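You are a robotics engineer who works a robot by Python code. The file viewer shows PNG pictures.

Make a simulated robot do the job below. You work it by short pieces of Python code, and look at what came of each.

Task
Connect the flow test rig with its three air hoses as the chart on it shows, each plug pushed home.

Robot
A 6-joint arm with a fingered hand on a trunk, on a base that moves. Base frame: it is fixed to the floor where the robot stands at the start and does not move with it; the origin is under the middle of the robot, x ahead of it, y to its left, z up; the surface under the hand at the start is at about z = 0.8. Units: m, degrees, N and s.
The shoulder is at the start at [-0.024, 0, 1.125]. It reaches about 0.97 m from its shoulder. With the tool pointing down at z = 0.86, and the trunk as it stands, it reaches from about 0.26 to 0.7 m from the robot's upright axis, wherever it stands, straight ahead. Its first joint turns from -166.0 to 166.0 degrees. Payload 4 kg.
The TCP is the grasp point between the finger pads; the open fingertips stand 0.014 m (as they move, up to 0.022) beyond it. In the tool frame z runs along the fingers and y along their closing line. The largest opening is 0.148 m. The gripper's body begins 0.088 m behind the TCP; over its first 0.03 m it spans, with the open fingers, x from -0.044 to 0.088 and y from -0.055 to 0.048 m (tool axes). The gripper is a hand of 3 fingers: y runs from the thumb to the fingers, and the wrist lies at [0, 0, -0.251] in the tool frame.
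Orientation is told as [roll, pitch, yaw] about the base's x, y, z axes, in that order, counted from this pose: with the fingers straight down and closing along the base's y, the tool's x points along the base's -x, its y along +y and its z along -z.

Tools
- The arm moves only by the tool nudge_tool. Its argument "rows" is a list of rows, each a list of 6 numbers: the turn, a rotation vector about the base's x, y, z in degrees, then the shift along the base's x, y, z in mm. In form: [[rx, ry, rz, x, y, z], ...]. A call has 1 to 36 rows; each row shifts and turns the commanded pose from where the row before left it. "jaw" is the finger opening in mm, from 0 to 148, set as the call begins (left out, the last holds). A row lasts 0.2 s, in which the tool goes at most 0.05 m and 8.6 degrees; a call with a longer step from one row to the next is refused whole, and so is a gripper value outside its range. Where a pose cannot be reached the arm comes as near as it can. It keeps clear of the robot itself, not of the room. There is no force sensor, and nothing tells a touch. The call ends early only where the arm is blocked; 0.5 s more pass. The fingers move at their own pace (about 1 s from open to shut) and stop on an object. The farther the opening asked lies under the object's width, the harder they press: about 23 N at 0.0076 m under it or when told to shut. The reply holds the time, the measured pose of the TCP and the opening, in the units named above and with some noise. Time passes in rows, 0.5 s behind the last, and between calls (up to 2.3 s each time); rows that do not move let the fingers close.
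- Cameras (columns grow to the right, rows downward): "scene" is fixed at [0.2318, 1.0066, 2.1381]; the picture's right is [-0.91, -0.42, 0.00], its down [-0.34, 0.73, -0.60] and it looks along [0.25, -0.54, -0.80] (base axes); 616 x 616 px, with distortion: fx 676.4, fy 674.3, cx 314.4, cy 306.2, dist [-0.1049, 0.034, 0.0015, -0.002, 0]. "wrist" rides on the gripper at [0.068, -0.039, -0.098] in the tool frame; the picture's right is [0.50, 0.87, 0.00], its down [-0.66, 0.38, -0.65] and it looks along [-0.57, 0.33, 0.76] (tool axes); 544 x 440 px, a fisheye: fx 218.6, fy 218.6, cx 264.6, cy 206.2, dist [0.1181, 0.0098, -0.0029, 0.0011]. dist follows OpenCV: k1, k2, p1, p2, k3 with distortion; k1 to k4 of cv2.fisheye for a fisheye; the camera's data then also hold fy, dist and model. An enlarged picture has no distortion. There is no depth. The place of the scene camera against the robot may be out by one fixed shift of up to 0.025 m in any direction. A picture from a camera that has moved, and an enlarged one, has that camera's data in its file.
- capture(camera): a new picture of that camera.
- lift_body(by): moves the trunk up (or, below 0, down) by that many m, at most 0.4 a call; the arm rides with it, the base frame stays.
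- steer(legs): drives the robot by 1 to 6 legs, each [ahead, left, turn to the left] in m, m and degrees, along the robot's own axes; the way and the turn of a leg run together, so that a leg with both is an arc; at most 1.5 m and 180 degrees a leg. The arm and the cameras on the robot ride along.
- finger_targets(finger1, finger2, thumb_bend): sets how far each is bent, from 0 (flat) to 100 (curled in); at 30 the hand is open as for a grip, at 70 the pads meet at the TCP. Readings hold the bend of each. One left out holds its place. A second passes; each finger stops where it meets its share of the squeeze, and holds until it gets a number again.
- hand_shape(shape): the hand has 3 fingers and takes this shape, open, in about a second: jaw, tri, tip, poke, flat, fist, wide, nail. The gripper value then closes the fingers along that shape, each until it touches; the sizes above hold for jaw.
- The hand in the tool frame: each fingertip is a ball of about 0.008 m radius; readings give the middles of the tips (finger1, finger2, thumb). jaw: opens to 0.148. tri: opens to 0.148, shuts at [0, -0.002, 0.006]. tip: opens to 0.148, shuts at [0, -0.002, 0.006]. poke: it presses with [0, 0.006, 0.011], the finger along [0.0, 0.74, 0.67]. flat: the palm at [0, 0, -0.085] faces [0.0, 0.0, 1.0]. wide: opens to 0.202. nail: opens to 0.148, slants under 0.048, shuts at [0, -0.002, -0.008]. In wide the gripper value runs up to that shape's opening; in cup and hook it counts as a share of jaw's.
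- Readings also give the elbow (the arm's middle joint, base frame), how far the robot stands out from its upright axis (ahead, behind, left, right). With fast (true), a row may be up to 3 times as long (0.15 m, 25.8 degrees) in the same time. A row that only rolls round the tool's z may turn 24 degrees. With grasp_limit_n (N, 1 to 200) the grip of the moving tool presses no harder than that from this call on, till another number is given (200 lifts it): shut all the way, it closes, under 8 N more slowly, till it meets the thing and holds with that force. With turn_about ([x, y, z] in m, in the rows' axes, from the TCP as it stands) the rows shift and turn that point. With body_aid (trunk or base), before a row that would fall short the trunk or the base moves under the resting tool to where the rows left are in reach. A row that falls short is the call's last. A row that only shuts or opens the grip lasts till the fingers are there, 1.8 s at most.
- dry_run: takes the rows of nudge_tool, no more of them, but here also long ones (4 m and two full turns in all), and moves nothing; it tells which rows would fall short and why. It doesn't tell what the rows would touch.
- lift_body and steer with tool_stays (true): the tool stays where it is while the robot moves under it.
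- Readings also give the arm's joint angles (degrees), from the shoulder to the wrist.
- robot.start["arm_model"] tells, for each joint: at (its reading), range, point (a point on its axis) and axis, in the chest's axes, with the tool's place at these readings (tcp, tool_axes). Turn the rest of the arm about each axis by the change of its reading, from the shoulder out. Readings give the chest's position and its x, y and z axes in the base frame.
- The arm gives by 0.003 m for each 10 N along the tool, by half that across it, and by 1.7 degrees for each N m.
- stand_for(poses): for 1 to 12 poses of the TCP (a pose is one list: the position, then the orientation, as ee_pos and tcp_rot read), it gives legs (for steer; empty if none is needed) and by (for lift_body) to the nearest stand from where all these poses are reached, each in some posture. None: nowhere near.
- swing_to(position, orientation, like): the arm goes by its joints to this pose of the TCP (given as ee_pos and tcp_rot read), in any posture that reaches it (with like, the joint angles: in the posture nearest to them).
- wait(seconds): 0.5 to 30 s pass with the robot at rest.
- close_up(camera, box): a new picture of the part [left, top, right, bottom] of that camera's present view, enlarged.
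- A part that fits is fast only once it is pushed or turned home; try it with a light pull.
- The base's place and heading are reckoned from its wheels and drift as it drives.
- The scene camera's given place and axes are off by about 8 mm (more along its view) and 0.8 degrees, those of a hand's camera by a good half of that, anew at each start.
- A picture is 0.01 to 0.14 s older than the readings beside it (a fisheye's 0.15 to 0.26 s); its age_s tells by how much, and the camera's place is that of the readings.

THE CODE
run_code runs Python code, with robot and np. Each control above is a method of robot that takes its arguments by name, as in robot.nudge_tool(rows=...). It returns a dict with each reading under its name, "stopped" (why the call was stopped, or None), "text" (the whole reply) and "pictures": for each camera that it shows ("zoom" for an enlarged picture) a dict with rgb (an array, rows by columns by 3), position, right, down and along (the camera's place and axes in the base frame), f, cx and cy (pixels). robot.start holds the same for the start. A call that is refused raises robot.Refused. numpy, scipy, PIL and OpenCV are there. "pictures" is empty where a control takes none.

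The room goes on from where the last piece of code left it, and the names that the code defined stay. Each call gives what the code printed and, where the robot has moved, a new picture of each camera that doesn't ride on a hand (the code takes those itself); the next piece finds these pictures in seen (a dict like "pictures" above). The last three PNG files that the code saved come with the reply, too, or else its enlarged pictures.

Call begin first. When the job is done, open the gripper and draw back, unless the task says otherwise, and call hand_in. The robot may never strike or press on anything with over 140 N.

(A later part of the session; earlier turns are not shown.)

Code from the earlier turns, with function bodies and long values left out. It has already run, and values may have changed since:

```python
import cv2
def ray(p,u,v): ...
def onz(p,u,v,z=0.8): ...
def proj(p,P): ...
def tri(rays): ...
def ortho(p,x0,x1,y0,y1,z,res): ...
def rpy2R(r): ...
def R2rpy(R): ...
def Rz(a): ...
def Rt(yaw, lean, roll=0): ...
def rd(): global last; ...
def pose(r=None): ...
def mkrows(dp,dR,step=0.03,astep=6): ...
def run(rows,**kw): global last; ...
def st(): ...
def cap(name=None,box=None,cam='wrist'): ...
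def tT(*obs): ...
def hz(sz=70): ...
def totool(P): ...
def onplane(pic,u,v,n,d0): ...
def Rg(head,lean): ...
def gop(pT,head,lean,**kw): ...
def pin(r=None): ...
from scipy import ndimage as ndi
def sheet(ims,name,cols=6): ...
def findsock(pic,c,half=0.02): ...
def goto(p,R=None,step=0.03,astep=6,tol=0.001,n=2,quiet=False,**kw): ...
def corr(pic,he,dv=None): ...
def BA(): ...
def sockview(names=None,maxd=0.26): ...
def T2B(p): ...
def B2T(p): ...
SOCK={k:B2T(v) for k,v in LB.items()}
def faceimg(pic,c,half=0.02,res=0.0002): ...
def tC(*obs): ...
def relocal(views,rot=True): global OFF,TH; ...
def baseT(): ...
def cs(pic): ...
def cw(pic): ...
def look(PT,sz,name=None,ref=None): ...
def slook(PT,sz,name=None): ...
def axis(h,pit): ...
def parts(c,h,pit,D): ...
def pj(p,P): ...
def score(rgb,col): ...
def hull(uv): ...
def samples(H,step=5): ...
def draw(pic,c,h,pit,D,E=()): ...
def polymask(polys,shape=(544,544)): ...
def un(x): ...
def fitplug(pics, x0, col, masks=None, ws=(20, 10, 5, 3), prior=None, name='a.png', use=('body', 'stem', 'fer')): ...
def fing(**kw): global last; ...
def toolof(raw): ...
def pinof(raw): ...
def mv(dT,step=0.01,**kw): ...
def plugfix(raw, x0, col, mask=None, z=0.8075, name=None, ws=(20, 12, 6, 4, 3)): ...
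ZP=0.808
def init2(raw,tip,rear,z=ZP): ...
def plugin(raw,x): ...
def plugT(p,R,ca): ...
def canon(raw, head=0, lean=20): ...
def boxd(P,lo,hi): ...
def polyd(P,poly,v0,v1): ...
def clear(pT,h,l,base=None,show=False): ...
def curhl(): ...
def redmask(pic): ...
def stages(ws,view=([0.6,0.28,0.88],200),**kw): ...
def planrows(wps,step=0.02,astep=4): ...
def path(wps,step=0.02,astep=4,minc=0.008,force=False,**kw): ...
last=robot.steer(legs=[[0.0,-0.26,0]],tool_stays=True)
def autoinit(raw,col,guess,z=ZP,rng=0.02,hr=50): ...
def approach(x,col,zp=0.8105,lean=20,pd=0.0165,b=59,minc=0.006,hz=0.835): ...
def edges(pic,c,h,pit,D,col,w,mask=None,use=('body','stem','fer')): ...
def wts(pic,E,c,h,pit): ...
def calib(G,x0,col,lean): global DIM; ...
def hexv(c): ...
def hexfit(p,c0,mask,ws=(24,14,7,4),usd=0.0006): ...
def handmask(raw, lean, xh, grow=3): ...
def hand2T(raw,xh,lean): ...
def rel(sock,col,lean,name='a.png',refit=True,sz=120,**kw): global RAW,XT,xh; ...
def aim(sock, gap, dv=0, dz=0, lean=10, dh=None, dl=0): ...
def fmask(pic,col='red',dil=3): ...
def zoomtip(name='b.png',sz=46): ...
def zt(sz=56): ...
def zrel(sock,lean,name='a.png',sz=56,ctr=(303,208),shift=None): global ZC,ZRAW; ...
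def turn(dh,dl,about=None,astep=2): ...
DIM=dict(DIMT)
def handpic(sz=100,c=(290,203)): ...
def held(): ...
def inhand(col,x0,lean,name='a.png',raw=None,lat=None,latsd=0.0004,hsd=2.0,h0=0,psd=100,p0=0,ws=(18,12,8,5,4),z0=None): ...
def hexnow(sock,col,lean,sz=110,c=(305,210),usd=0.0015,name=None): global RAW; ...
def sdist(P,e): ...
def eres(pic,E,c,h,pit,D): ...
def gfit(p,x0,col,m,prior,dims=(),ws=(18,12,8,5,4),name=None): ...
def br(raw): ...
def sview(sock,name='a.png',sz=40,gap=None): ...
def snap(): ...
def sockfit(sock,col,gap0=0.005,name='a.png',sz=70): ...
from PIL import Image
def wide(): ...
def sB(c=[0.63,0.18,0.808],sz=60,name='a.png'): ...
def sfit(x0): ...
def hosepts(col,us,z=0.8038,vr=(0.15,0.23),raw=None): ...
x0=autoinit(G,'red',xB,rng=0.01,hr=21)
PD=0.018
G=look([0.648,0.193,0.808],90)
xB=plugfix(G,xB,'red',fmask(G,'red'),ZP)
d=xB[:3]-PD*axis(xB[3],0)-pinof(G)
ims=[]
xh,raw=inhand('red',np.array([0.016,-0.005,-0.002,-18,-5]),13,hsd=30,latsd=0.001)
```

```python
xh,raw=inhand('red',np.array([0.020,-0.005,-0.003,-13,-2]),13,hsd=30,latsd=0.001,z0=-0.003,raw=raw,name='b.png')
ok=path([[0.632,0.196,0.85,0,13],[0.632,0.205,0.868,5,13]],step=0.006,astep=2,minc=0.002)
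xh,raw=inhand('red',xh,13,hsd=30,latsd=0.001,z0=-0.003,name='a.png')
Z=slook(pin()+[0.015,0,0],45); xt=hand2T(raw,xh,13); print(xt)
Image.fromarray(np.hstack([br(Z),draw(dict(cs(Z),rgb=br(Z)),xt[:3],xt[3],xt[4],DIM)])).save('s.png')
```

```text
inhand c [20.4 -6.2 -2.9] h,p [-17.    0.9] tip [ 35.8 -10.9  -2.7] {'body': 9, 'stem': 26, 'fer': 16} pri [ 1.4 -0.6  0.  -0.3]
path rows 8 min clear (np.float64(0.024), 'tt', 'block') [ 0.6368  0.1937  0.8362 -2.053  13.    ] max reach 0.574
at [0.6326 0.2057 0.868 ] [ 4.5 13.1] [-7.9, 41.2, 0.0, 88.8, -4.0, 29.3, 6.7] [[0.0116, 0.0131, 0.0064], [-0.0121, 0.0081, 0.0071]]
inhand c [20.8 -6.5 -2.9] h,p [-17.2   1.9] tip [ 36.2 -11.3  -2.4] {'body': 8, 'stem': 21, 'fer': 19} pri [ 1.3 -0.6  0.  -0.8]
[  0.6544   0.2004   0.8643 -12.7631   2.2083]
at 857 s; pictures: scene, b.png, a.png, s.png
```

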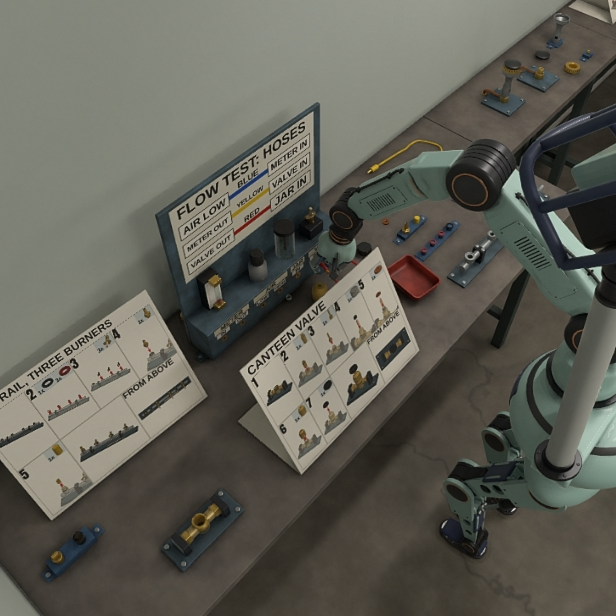

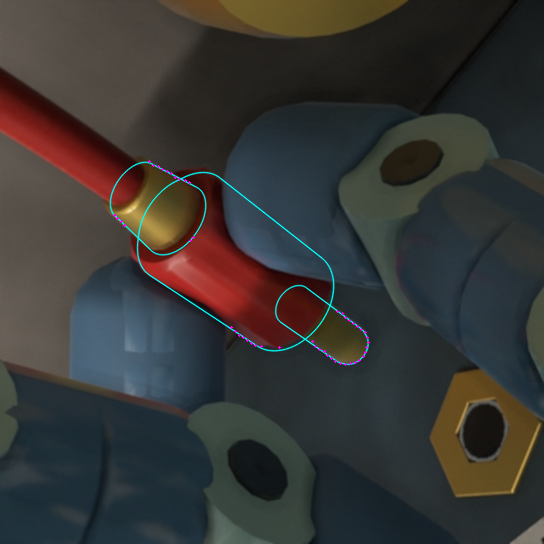

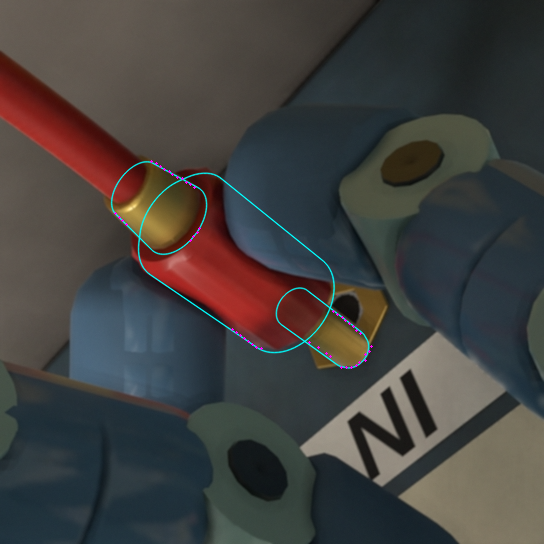

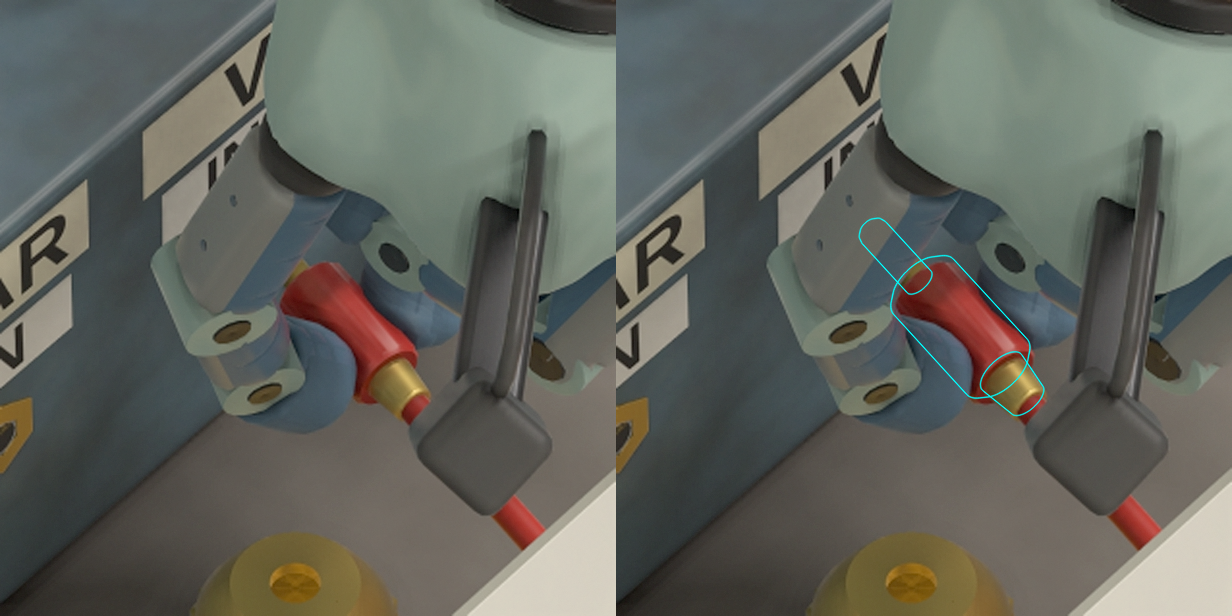

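```python
xh=np.array([0.0212,-0.0068,-0.004,-15.7,3.0])
a=aim('JI',0.007,0,0.012,lean=13,dh=11); print(a); clear(a[:3],a[3],a[4],show=True)
ok=path([[a[0]-0.002,a[1]-0.01,0.872,10,13],a],step=0.008,astep=2,minc=0.004)
a=aim('JI',0.005,0,0.0,lean=13,dh=11); 
if ok and held():
    path([a],step=0.004,minc=0.003)
    xh,raw=inhand('red',xh,13,hsd=30,latsd=0.001,name='b.png')
    d,d2,im=zrel('JI',13,sz=70,ctr=(298,212))
```

```text
[ 0.6341  0.2604  0.8655 11.     13.    ]
reach 0.58 [(np.float64(0.021), 'k2', 'block'), (np.float64(0.027), 'tt', 'block'), (np.float64(0.028), 'k2', 'items')]
path rows 8 min clear (np.float64(0.021), 'k2', 'block') [ 0.6341  0.2604  0.8655 11.     13.    ] max reach 0.58
at [0.6344 0.2613 0.8654] [11.3 13. ] [-12.5, 42.9, 0.0, 85.5, -3.8, 31.3, 4.2] [[0.0116, 0.0131, 0.0064], [-0.0121, 0.0081, 0.0071]]
path rows 4 min clear (np.float64(0.019), 'k2', 'block') [ 0.6357  0.2606  0.8565 11.0657 13.    ] max reach 0.583
at [0.638  0.2603 0.8542] [11.3 13. ] [-12.3, 44.5, 0.0, 84.7, -3.8, 30.4, 4.0] [[0.0116, 0.0131, 0.0064], [-0.0121, 0.0081, 0.0071]]
inhand c [21.4 -7.2 -4.1] h,p [-16.2   4. ] tip [ 36.8 -11.7  -3. ] {'body': 18, 'stem': 23, 'fer': 22} pri [ 0.3 -0.5  0. ]
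hole-tip [ 3.1  0.8 -0.4] if touching [2.3 2. ] px tip [334. 317.] hole [357. 320.] nE 67 hex-model [-0.4 -0.8 -1.3] J [[5.8, 7.4, 3.1], [3.1, -5.4, 7.4]]
at 861 s; pictures: scene, b.png, a.png
```

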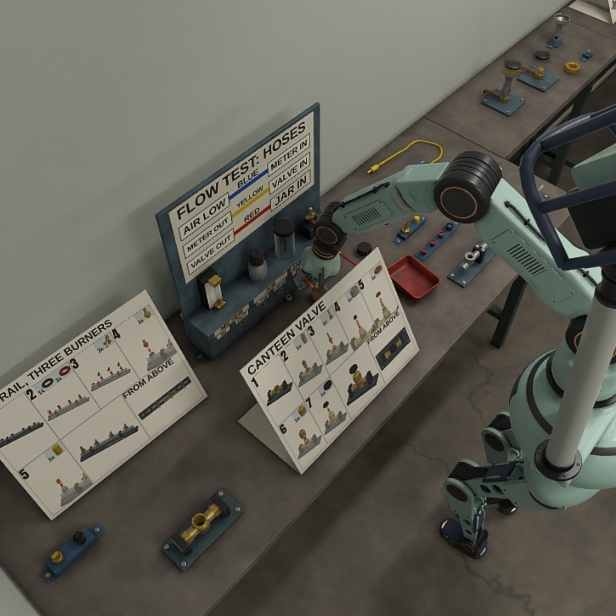

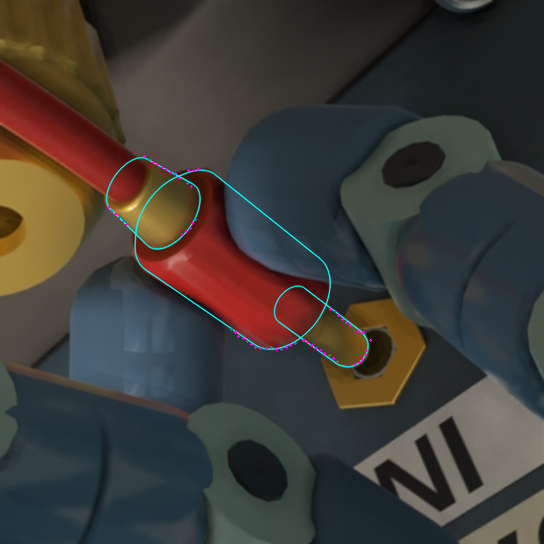

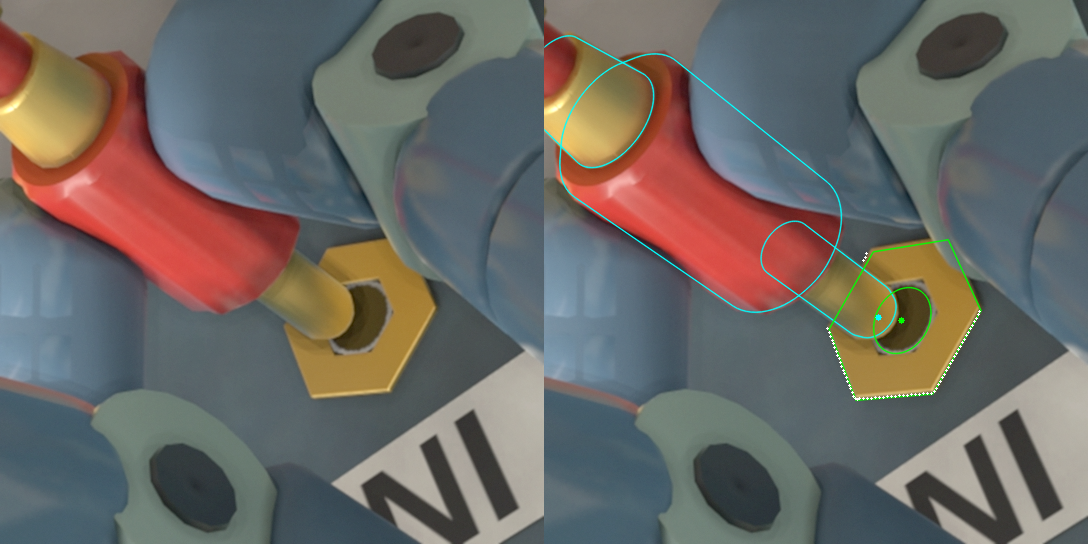

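```python
ims=[]
mv([0.003,0.0008,-0.0002],0.002); d,d2,im=zrel('JI',13,None,sz=70,ctr=(298,212)); ims.append(im[:,:544])
mv([0.002,0.0,0.0],0.002); d,d2,im=zrel('JI',13,None,sz=70,ctr=(298,212)); ims.append(im[:,:544]); print(pin(),last['fingertips'][:2])
mv([0.002,-0.0005,0.0],0.002); d,d2,im=zrel('JI',13,None,sz=70,ctr=(298,212)); ims.append(im[:,:544]); print(pin(),last['fingertips'][:2])
sheet(ims,'a.png',3)
```

```text
hole-tip [ 1.2  0.7 -0.2] if touching [1.3 0.7] px tip [334. 317.] hole [346. 315.] nE 68 hex-model [-0.4 -0.3 -0. ] J [[5.8, 7.4, 3.1], [3.1, -5.5, 7.4]]
hole-tip [-1.2 -0.3 -0.9] if touching [-0.9 -1.9] px tip [334. 317.] hole [322. 308.] nE 72 hex-model [-0.6 -1.4 -0.6] J [[5.9, 7.3, 3.0], [3.1, -5.5, 7.5]]
[0.6425 0.2594 0.853 ] [[0.0116, 0.0131, 0.0064], [-0.0121, 0.0081, 0.0071]]
hole-tip [-3.3  0.1  0.3] if touching [-1.4 -2.2] px tip [334. 317.] hole [317. 309.] nE 71 hex-model [-0.6  0.1 -1.4] J [[6.0, 7.4, 3.0], [3.2, -5.6, 7.5]]
[0.6444 0.262  0.8528] [[0.0116, 0.0131, 0.0064], [-0.0123, 0.0073, 0.0051]]
at 865 s; pictures: scene, a.png
```

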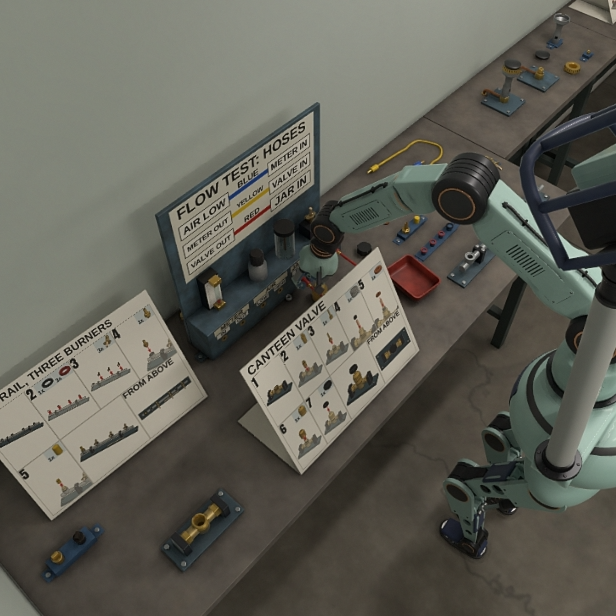

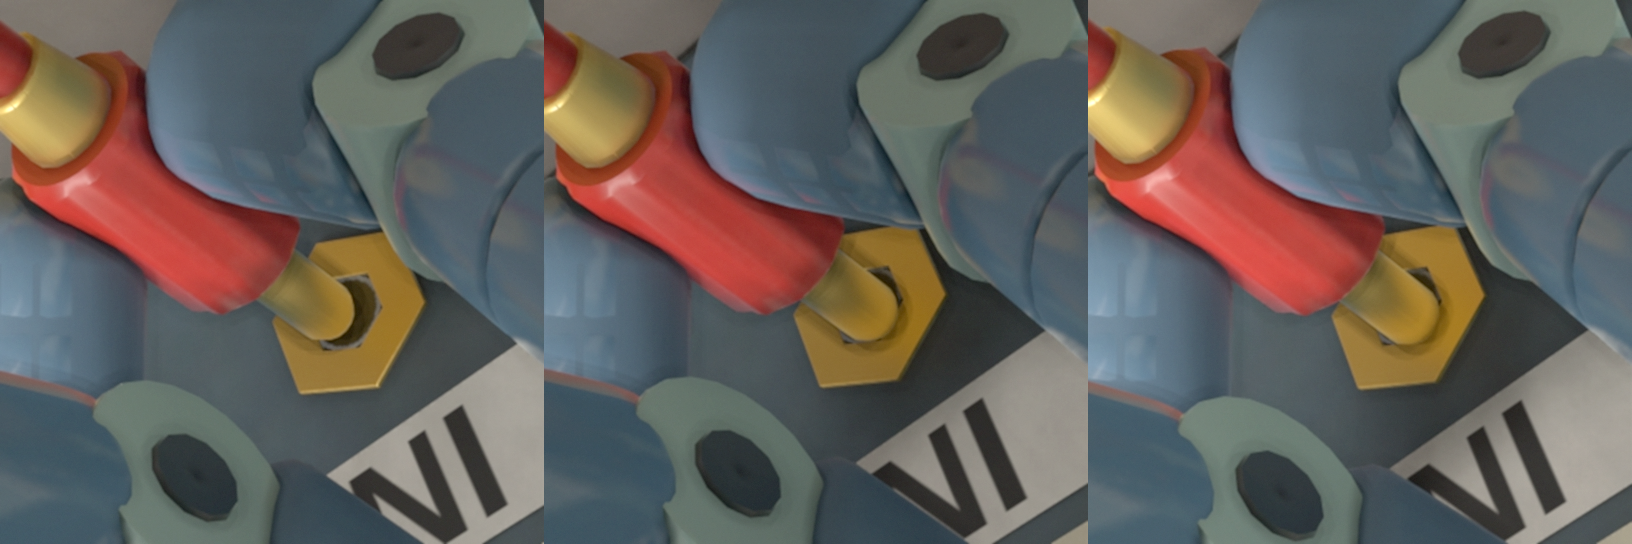

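```python
ims=[]
mv([-0.003,0,0],0.002)
mv([0,-0.0015,-0.003],0.002); 
xh,raw=inhand('red',xh,13,hsd=30,latsd=0.001,name=None)
d,d2,im=zrel('JI',13,None,sz=70,ctr=(298,212)); ims.append(im[:,:544]); print(pin(),last['fingertips'][:2])
mv([0.002,0.0,0.0],0.002); d,d2,im=zrel('JI',13,None,sz=70,ctr=(298,212)); ims.append(im[:,:544]); print(pin(),last['fingertips'][:2])
mv([0.002,0.0,0.0],0.002); d,d2,im=zrel('JI',13,None,sz=70,ctr=(298,212)); ims.append(im[:,:544]); print(pin(),last['fingertips'][:2])
sheet(ims,'a.png',3)
```

```text
inhand c [22.  -7.8 -4.3] h,p [-17.7   2.2] tip [ 37.3 -12.7  -3.7] {'body': 16, 'stem': 24, 'fer': 22} pri [ 0.7 -0.6  0. ]
hole-tip [-2.3  3.3  4.6] if touching [2.1 2.8] px tip [330. 319.] hole [355. 328.] nE 75 hex-model [-0.6 -0.9  0.1] J [[6.0, 7.6, 3.2], [3.1, -5.6, 7.7]]
[0.6418 0.2586 0.8504] [[0.0116, 0.0131, 0.0064], [-0.0123, 0.0073, 0.0051]]
hole-tip [-4.1  3.4  4.1] if touching [1.4 0.9] px tip [330. 319.] hole [344. 318.] nE 74 hex-model [-0.5  0.2  0.8] J [[6.1, 7.6, 3.2], [3.2, -5.6, 7.7]]
[0.6427 0.2585 0.8501] [[0.0116, 0.0131, 0.0064], [-0.0123, 0.0073, 0.0051]]
hole-tip [-6.6  4.2  4.7] if touching [ 0.9 -0.4] px tip [330. 319.] hole [336. 310.] nE 74 hex-model [-0.3  2.   1.1] J [[6.2, 7.7, 3.2], [3.3, -5.7, 7.8]]
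[0.6453 0.2585 0.8499] [[0.0116, 0.0131, 0.0064], [-0.0123, 0.0073, 0.0051]]
at 870 s; pictures: scene, a.png
```

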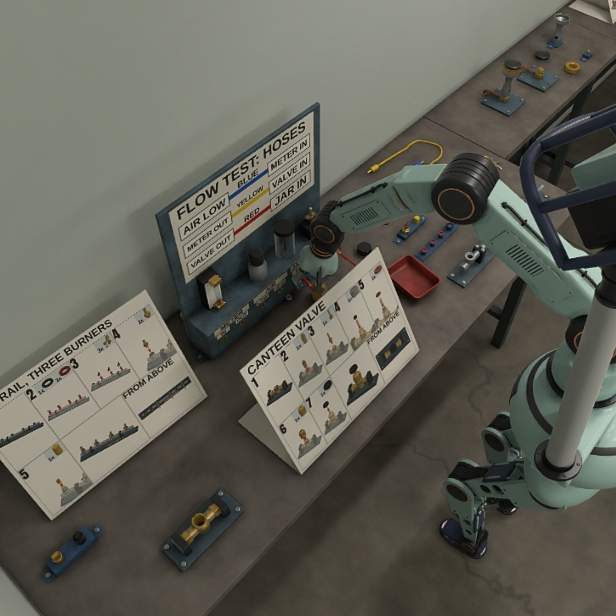

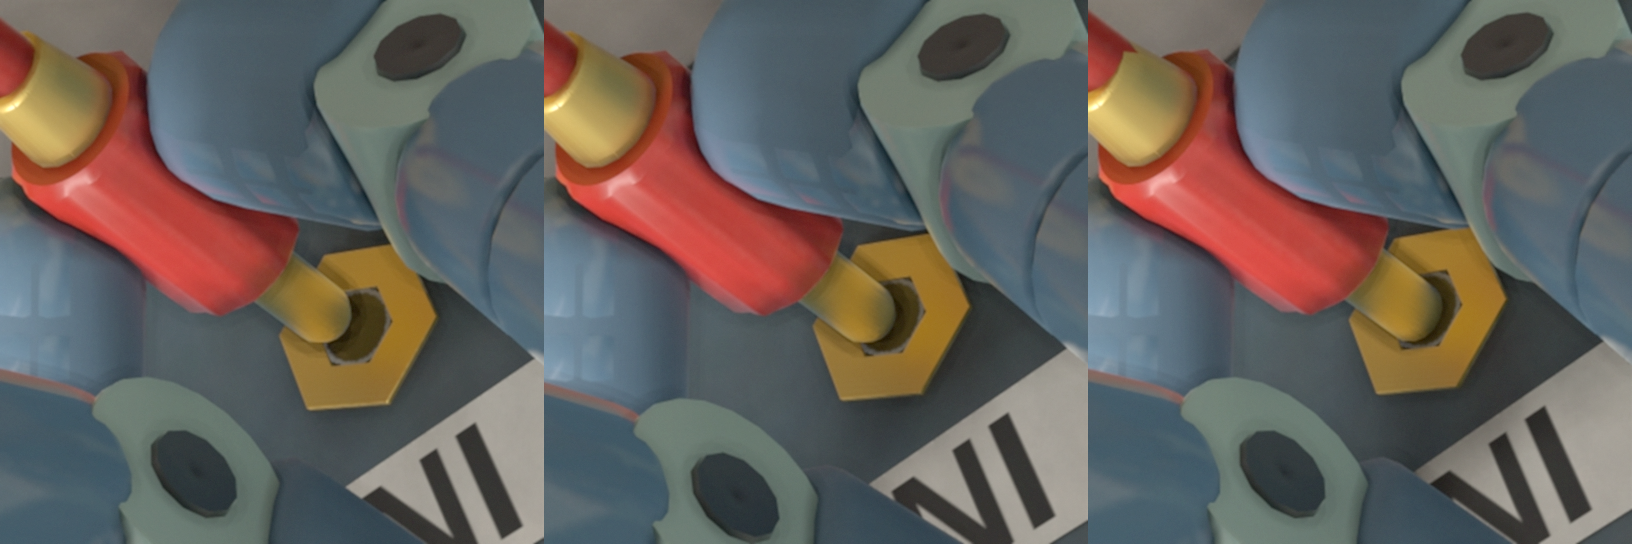

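```python
def z2(sz=70,ctr=(298,212)): return br(cap(None,[ctr[0]-sz/2,ctr[1]-sz/2,ctr[0]+sz/2,ctr[1]+sz/2]))
ims=[]
for dz in (0,0.0005):
    mv([0.002,0.0,dz],0.002); ims.append(z2()); print(pin(),last['fingertips'][:2])
ims.append(cv2.resize(br(slook(SOCK['JI']+[-0.02,0,0],40)),(544,544)))
sheet(ims,'a.png',3)
```

```text
[0.6463 0.2586 0.85  ] [[0.0116, 0.0131, 0.0064], [-0.0123, 0.0073, 0.0051]]
[0.6491 0.2593 0.8513] [[0.0115, 0.0107, 0.0055], [-0.0123, 0.0073, 0.0051]]
at 872 s; pictures: scene, a.png
```

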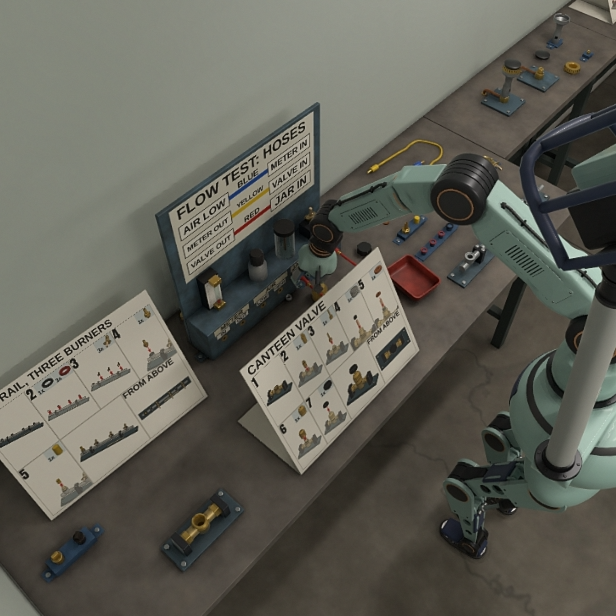

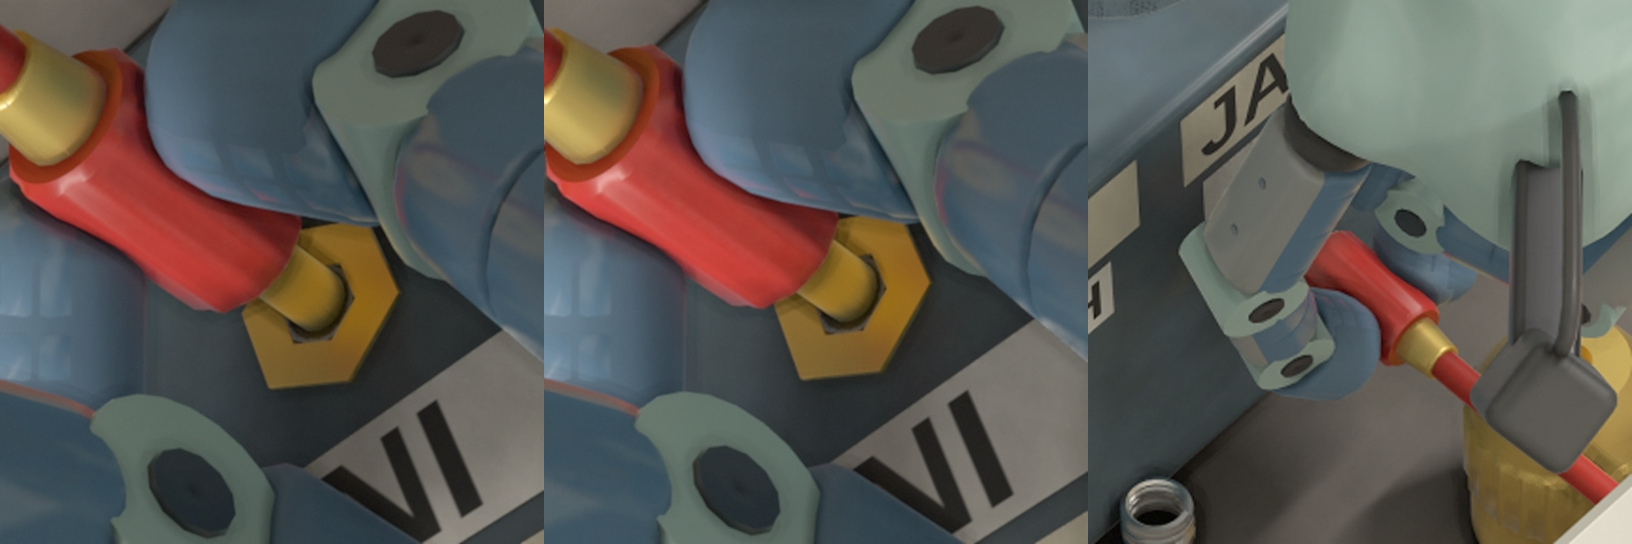

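```python
def align(sock,col,gap0,lean=13,name='a.png',sz=90,x0=None,zoff=None):
    raw=handpic(sz,(295,205)); p=cw(raw); hm=ndi.binary_dilation(fmask(raw,col,0)&handmask(raw,lean,None,4),iterations=7)
    pm=np.zeros(hm.shape,np.uint8)
    for v in parts(SOCK[sock]-[gap0,0,0],0,0,{k:v*1.2 for k,v in DIM.items()}).values(): cv2.fillConvexPoly(pm,hull(pj(p,v)).astype(np.int32),1)
    c,E=hexfit(p,SOCK[sock],hm|(pm>0),usd=0.001)
    if c is None: c=SOCK[sock]; print('no hex')
    hx=np.zeros(hm.shape,np.uint8); cv2.fillConvexPoly(hx,np.round(pj(p,hexv(c))).astype(np.int32),1)
    P,R=toolof(raw); f=np.array(last['fingertips']); mid=B2T(P+R@((f[0]+f[1])/2+[0,0.003,0]))
    def prior(x):
        a=axis(x[3],x[4]); q=x[:3]+a*(c[0]-x[0])/a[0]; m=x[:3]+a*(mid[0]-x[0])/a[0]
        return [(q[1]-c[1])/0.0004,(q[2]-c[2])/0.0004,(m[1]-mid[1])/0.0008,x[4]/15]
    x,im,n,pr=gfit(p,[*(c-[gap0,0,0]),0,0] if x0 is None else x0,col,hm|(hx>0),prior,ws=(30,18,10,6,4))
    cv2.polylines(im,[np.round(pj(p,hexv(c))*16).astype(np.int32)],True,(0,255,0),1,cv2.LINE_AA,4)
    im2=draw(dict(p,rgb=br(raw)),c-[c[0]-x[0],0,0],0,0,DIM)
    print(sock,'gap',round((c[0]-x[0])*1000,1),'h,p',x[3:5].round(1),n,pr.round(1),'hex',((c-SOCK[sock])*1000).round(1),len(E),'mid-hole',((mid-c)*1000).round(1))
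    if name: Image.fromarray(np.hstack([im2,im])).save(name)
    return x,c,np.hstack([im2,im])
x,c,im=align('JI','red',0.012)
```

```text
JI gap 11.1 h,p [-5.3  1.6] {'body': 12, 'stem': 0, 'fer': 19} [ 0.5 -0.5  0.1  0.1] hex [-0.5 -0.1 -1. ] 33 mid-hole [-27.5   2.6   2.5]
at 872 s; pictures: a.png
```

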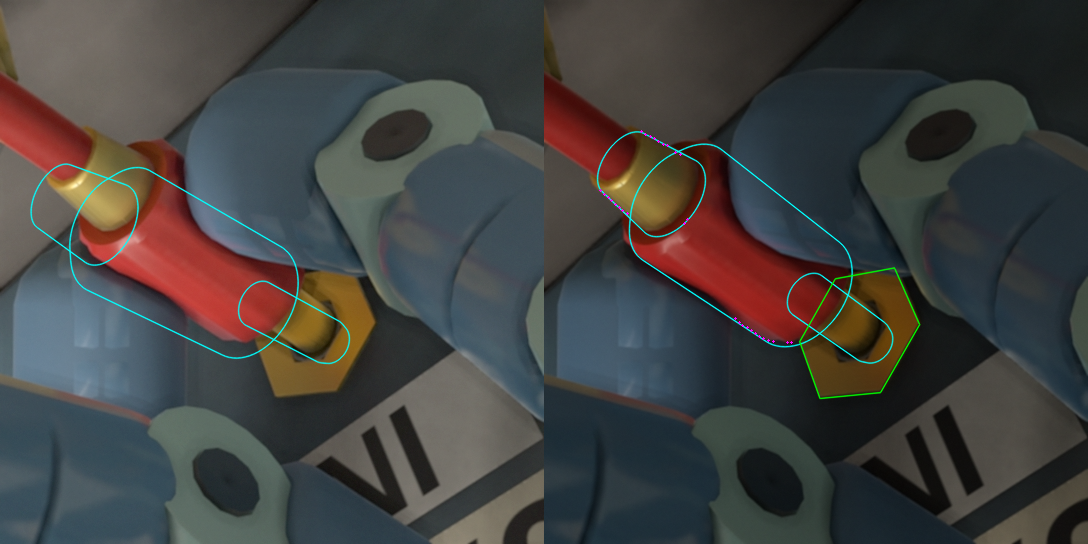

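```python
mv([0.0005,-0.0028,0.001],0.001); print(pin(),last['fingertips'][:2])
x,c,im=align('JI','red',0.011)
```

```text
[0.6512 0.2586 0.852 ] [[0.0128, 0.0104, 0.0067], [-0.0123, 0.0073, 0.0051]]
JI gap 10.9 h,p [-1.   1.1] {'body': 21, 'stem': 0, 'fer': 30} [ 0.1  0.1 -1.5  0.1] hex [-0.5 -1.4 -1.4] 28 mid-hole [-27.5   1.7   4. ]
at 874 s; pictures: scene, a.png
```

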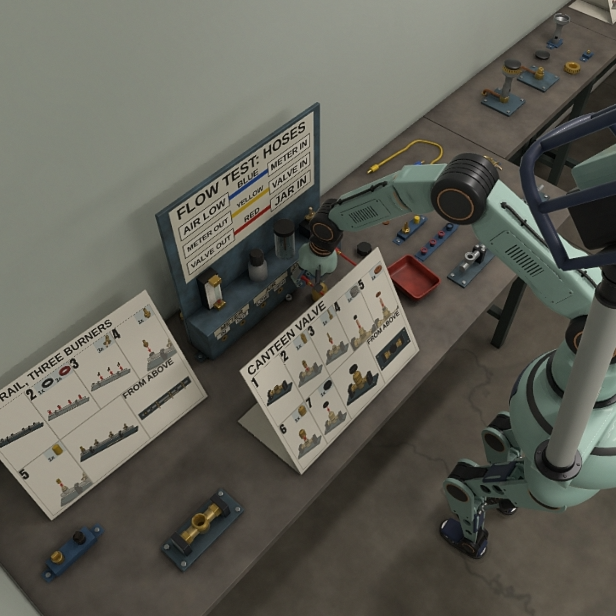

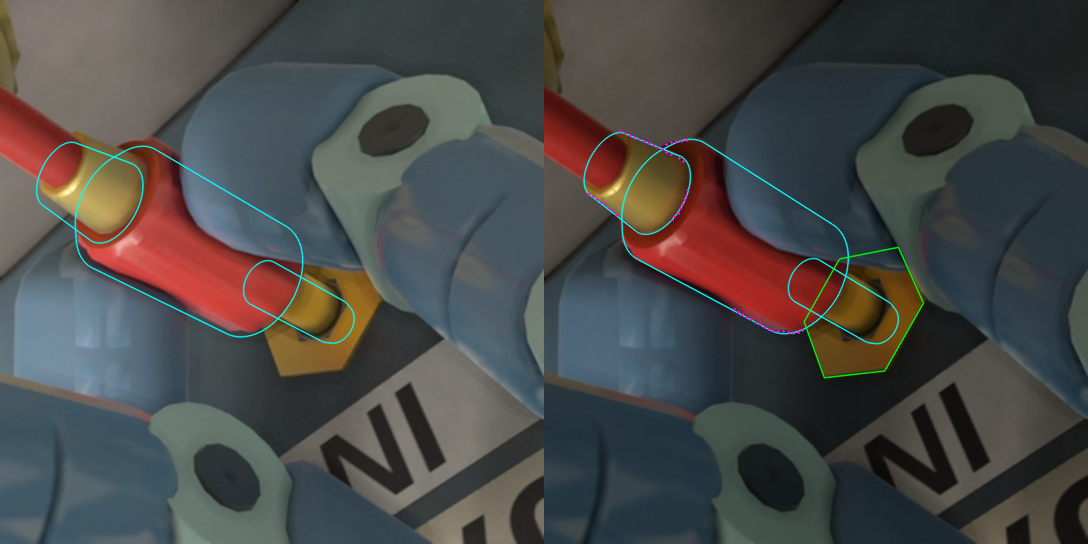

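```python
ims=[]
mv([0.002,-0.0007,0.0003],0.001); print(pin(),last['fingertips'][:2]); x,c,im=align('JI','red',0.010,name=None); ims.append(im)
turn(-4,1.5,about=[0,0.012,0.008]); print(pin(),curhl(),last['fingertips'][:2]); x,c,im=align('JI','red',0.010,name=None); ims.append(im)
sheet(ims,'a.png',1); clear(pin(),*curhl(),show=True)
```

```text
[0.6504 0.2547 0.8524] [[0.0126, 0.01, 0.0061], [-0.0122, 0.007, 0.0058]]
JI gap 9.3 h,p [2.5 1.5] {'body': 20, 'stem': 0, 'fer': 30} [-0.3 -0.1 -0.5  0.1] hex [-0.3 -0.7 -0.7] 28 mid-hole [-25.3  -0.8   3.3]
[0.6509 0.2553 0.8521] (np.float64(7.26261093460539), np.float64(14.700021419742107)) [[0.0126, 0.01, 0.0061], [-0.0122, 0.007, 0.0058]]
JI gap 9.9 h,p [1.6 0.3] {'body': 25, 'stem': 0, 'fer': 31} [-0.2  0.  -0.5  0. ] hex [-0.1  0.1 -0.6] 27 mid-hole [-26.   -0.4   3.7]
reach 0.589 [(np.float64(0.008), 'k2', 'block'), (np.float64(0.011), 'tt', 'block'), (np.float64(0.015), 'k2', 'items')]
at 877 s; pictures: scene, a.png
```

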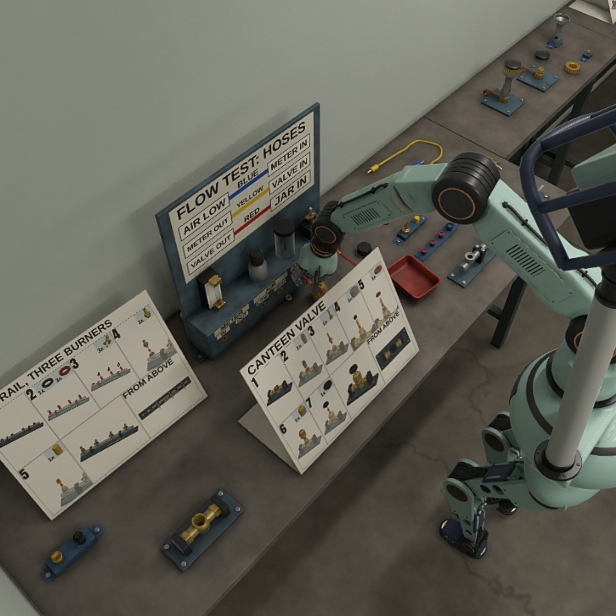

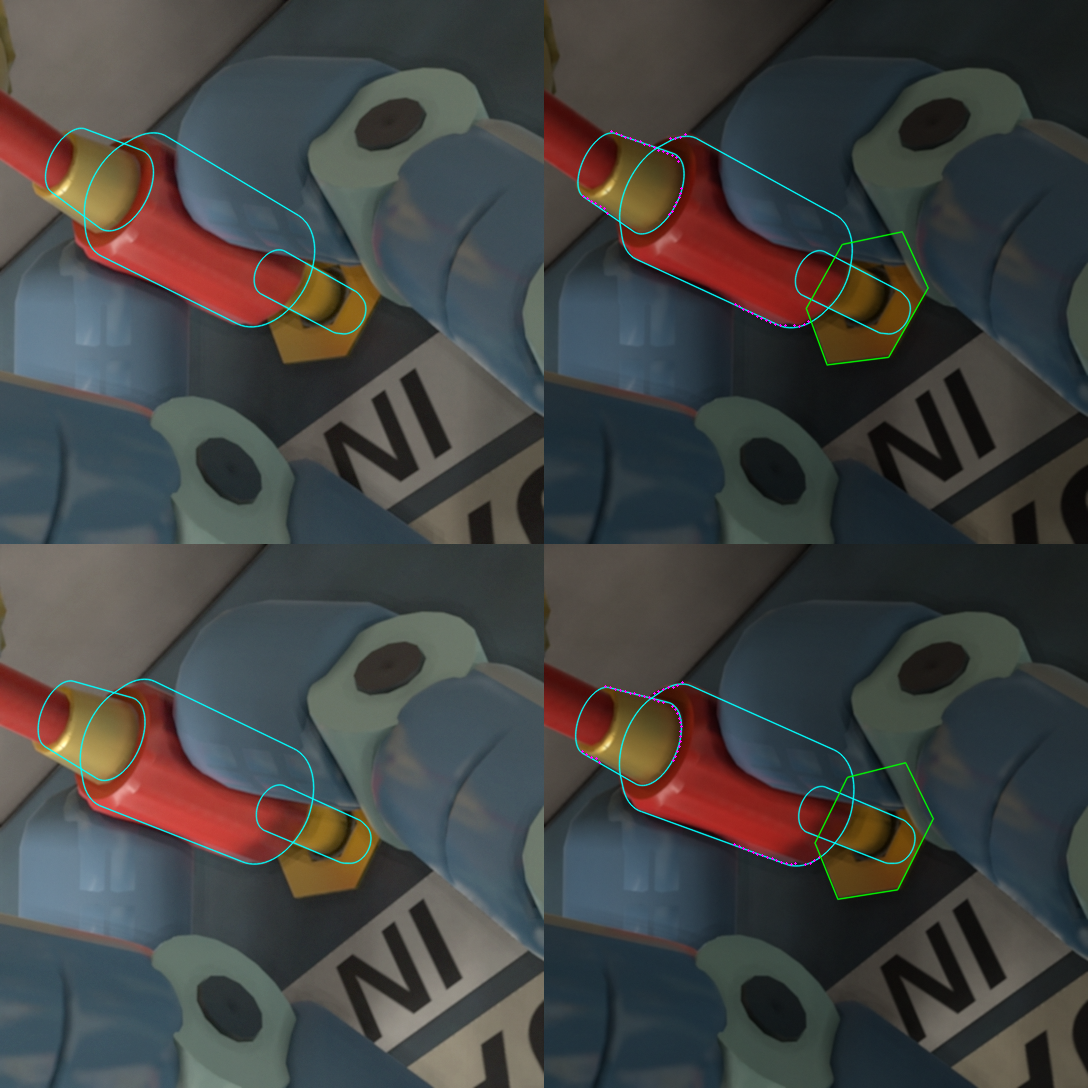

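```python
ims=[]
turn(-4,1.5,about=[0,0.012,0.008]); print(pin(),curhl(),last['fingertips'][:2]); x,c,im=align('JI','red',0.010,name=None); ims.append(im[:,:544])
g=c[0]-x[0]
for i in range(3):
    mv([0.002,float(np.clip(np.radians(x[3])*0.02,-0.001,0.001)),0],0.001); print(pin(),last['fingertips'][:2]); x,c,im=align('JI','red',g-0.001,name=None); ims.append(im[:,:544]); g=c[0]-x[0]
    if abs(x[3])>5 or abs(x[4])>6: break
sheet(ims,'a.png',2); clear(pin(),*curhl(),show=True)
```

```text
[0.6503 0.2566 0.8501] (np.float64(3.2626109346053798), np.float64(16.100093004883842)) [[0.0126, 0.01, 0.0061], [-0.0108, 0.0082, 0.0061]]
JI gap 10.4 h,p [-0.4  0.6] {'body': 23, 'stem': 0, 'fer': 27} [ 0.  -0.1 -0.8  0. ] hex [-0.4 -0.7 -0.8] 27 mid-hole [-25.5   0.8   2.7]
[0.6515 0.257  0.8511] [[0.0136, 0.009, 0.0067], [-0.0108, 0.0062, 0.0059]]
JI gap 10.6 h,p [-0.4  0.4] {'body': 25, 'stem': 0, 'fer': 25} [ 0.2  0.1 -0.9  0. ] hex [-0.4 -1.  -0. ] 30 mid-hole [-25.3   1.    1.7]
[0.6553 0.2544 0.8518] [[0.0136, 0.009, 0.0067], [-0.0108, 0.0062, 0.0059]]
JI gap 8.8 h,p [-1.5 -1.2] {'body': 18, 'stem': 2, 'fer': 24} [-0.2 -0.1  0.  -0.1] hex [-0.3 -0.3 -0.8] 27 mid-hole [-22.5   0.5   1.1]
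[0.6566 0.2549 0.8517] [[0.0136, 0.009, 0.0067], [-0.0108, 0.0062, 0.0059]]
JI gap 8.7 h,p [-1.7 -3.2] {'body': 21, 'stem': 2, 'fer': 25} [-0.2  0.1 -0.3 -0.2] hex [-0.4 -1.1 -1. ] 25 mid-hole [-22.2   0.8   2.8]
reach 0.59 [(np.float64(0.007), 'k2', 'block'), (np.float64(0.007), 'tt', 'block'), (np.float64(0.011), 'k1', 'block')]
at 882 s; pictures: scene, a.png
```

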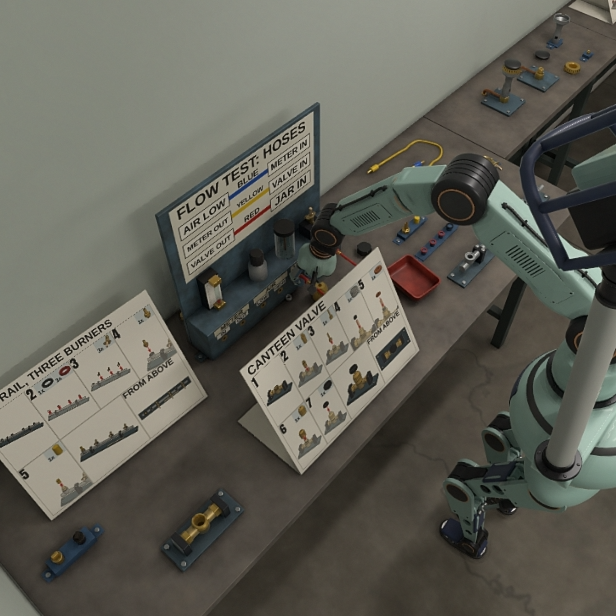

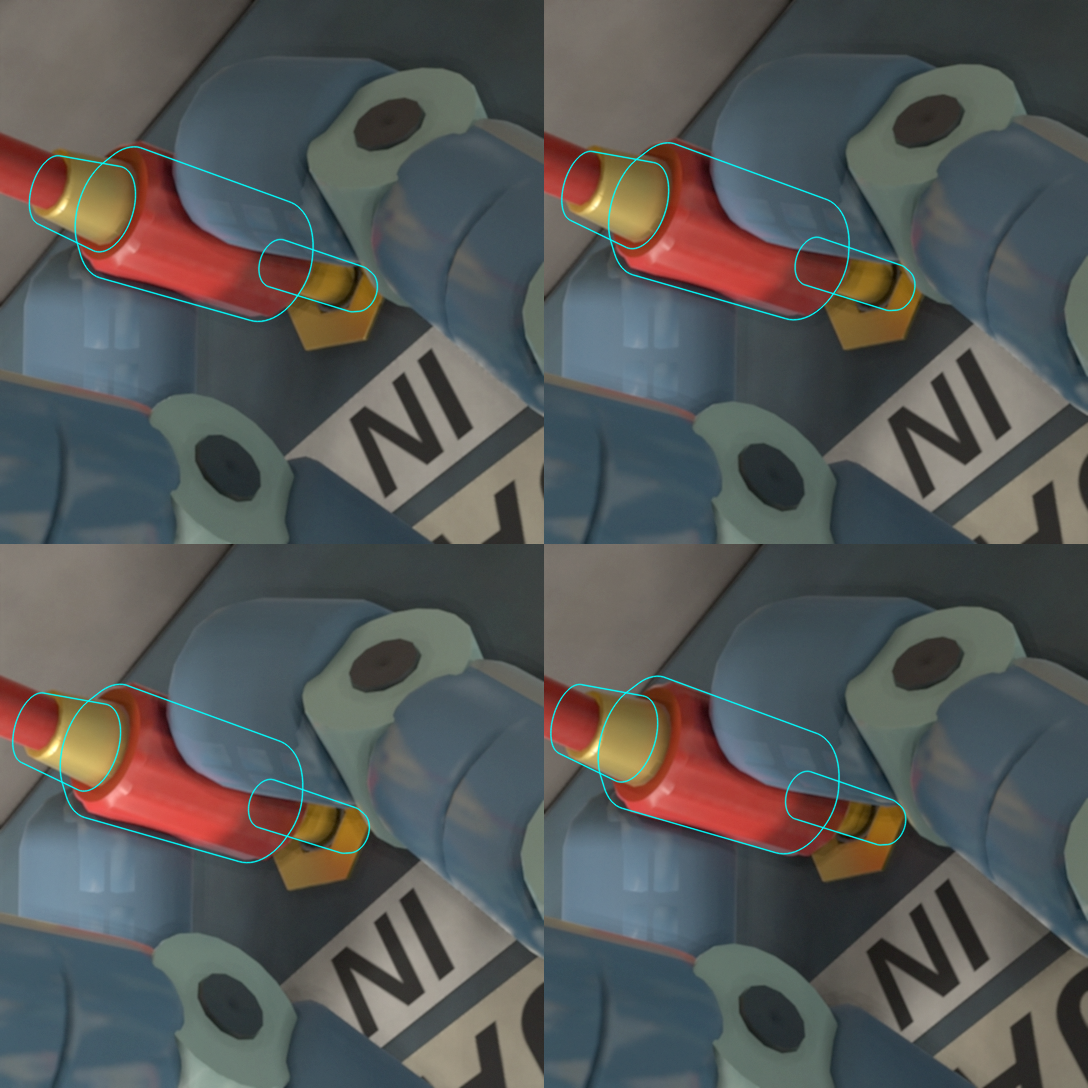

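```python
ims=[]
turn(-2,2,about=[0,0.012,0.008]); print(pin(),curhl(),last['fingertips'][:2])
g=0.007
for i in range(3):
    mv([0.002,0,0],0.001); print(pin(),last['fingertips'][:2]); x,c,im=align('JI','red',g-0.001,name=None); ims.append(im[:,:544]); g=c[0]-x[0]
    if abs(x[3])>5 or abs(x[4])>6 or clear(pin(),*curhl())[0]<0.003: break
sheet(ims,'a.png',3); clear(pin(),*curhl(),show=True)
```

```text
[0.6566 0.2565 0.851 ] (np.float64(1.4626109346053933), np.float64(18.10010308059753)) [[0.0136, 0.009, 0.0067], [-0.0108, 0.0062, 0.0059]]
[0.6576 0.2566 0.8515] [[0.0134, 0.007, 0.0059], [-0.0108, 0.0062, 0.0059]]
JI gap 6.1 h,p [0.2 0.5] {'body': 21, 'stem': 0, 'fer': 28} [-0.   0.  -0.9  0. ] hex [-0.3 -1.1  0.1] 27 mid-hole [-21.1   0.7   2.3]
[0.6581 0.2548 0.853 ] [[0.0129, 0.0072, 0.0049], [-0.0109, 0.0061, 0.0063]]
JI gap 5.3 h,p [1.  0.6] {'body': 23, 'stem': 0, 'fer': 28} [-0.2  0.  -0.5  0. ] hex [-0.3 -0.8 -0.3] 23 mid-hole [-19.7   0.    3. ]
[0.6613 0.2549 0.8523] [[0.0129, 0.0072, 0.0049], [-0.0107, 0.0045, 0.0057]]
JI gap 5.6 h,p [-0.2 -0.7] {'body': 25, 'stem': 0, 'fer': 26} [-0.1  0.2 -0.6 -0. ] hex [-0.2 -0.7 -1.3] 20 mid-hole [-19.2   0.5   3.1]
reach 0.588 [(np.float64(0.003), 'tt', 'block'), (np.float64(0.005), 'k2', 'block'), (np.float64(0.007), 'k1', 'block')]
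at 887 s; pictures: scene, a.png
```

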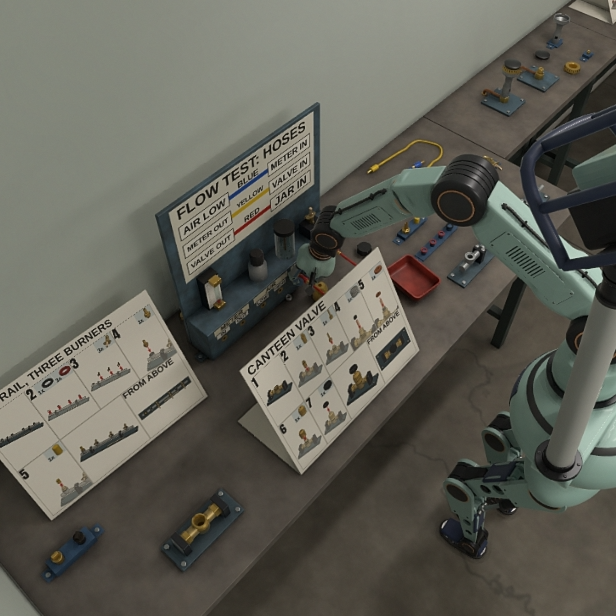

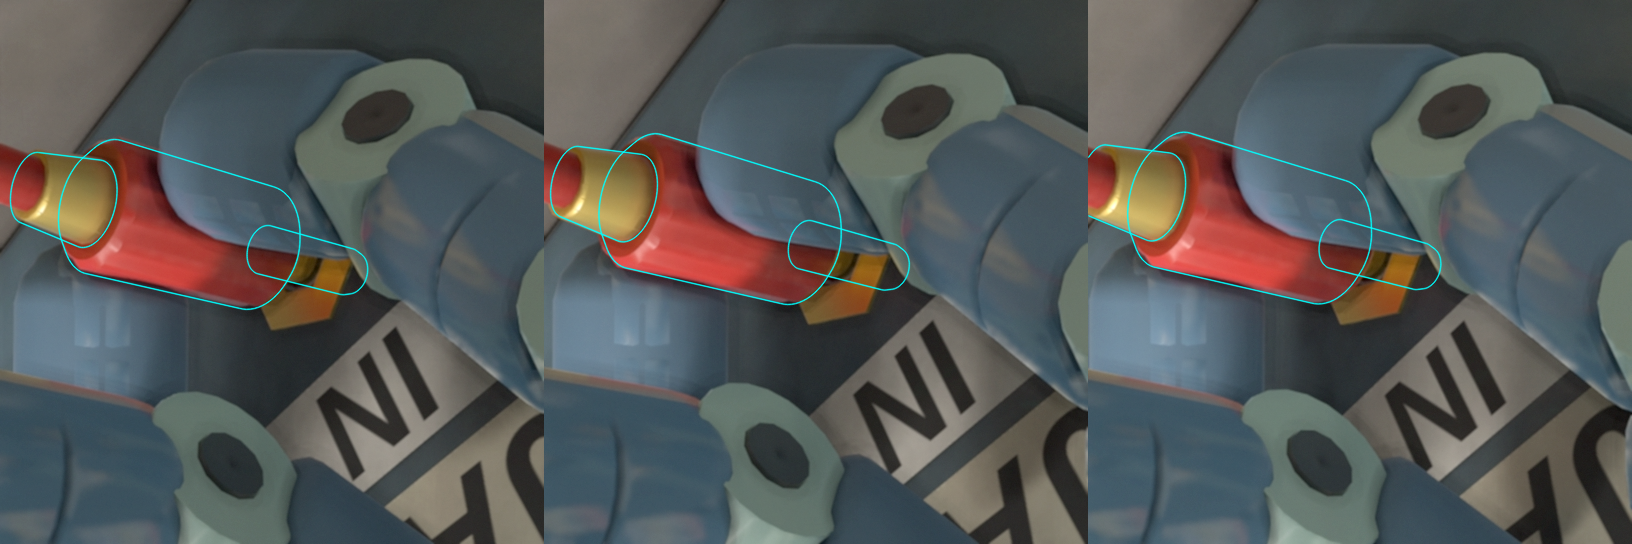

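```python
mv([-0.0015,0,0],0.001)
fing(finger1=64,finger2=64)
mv([-0.002,0,0],0.002)
fing(finger1=61,finger2=61)
ok=path([[0.646,0.256,0.851,0,15]],step=0.004,astep=2,minc=0.002)
x,c=sockfit('JI','red',0.005,sz=100); print(pin())
```

```text
fing [64.0, 64.0, 100.0] [[0.0167, 0.0092, 0.0063], [-0.0172, 0.0089, 0.0058]] None
fing [61.0, 61.0, 100.0] [[0.0207, 0.0123, 0.0066], [-0.0209, 0.0121, 0.0066]] None
path rows 4 min clear (np.float64(0.007), 'tt', 'block') [ 0.6572  0.2556  0.8513  1.022  17.3252] max reach 0.585
at [0.6436 0.2553 0.85  ] [-0.2 15.3] [-13.1, 44.8, 0.0, 85.4, -10.6, 27.9, 22.0] [[0.0207, 0.0123, 0.0066], [-0.0209, 0.0121, 0.0066]]
JI gap mm 5.5 h,p [0.3 0.5] {'body': 35, 'stem': 7, 'fer': 42} [ 0.1 -0.5  0.1  0.2] hex [-0.3 -0.9 -0.6] 24
[0.6436 0.2553 0.85  ]
at 893 s; pictures: scene, a.png
```

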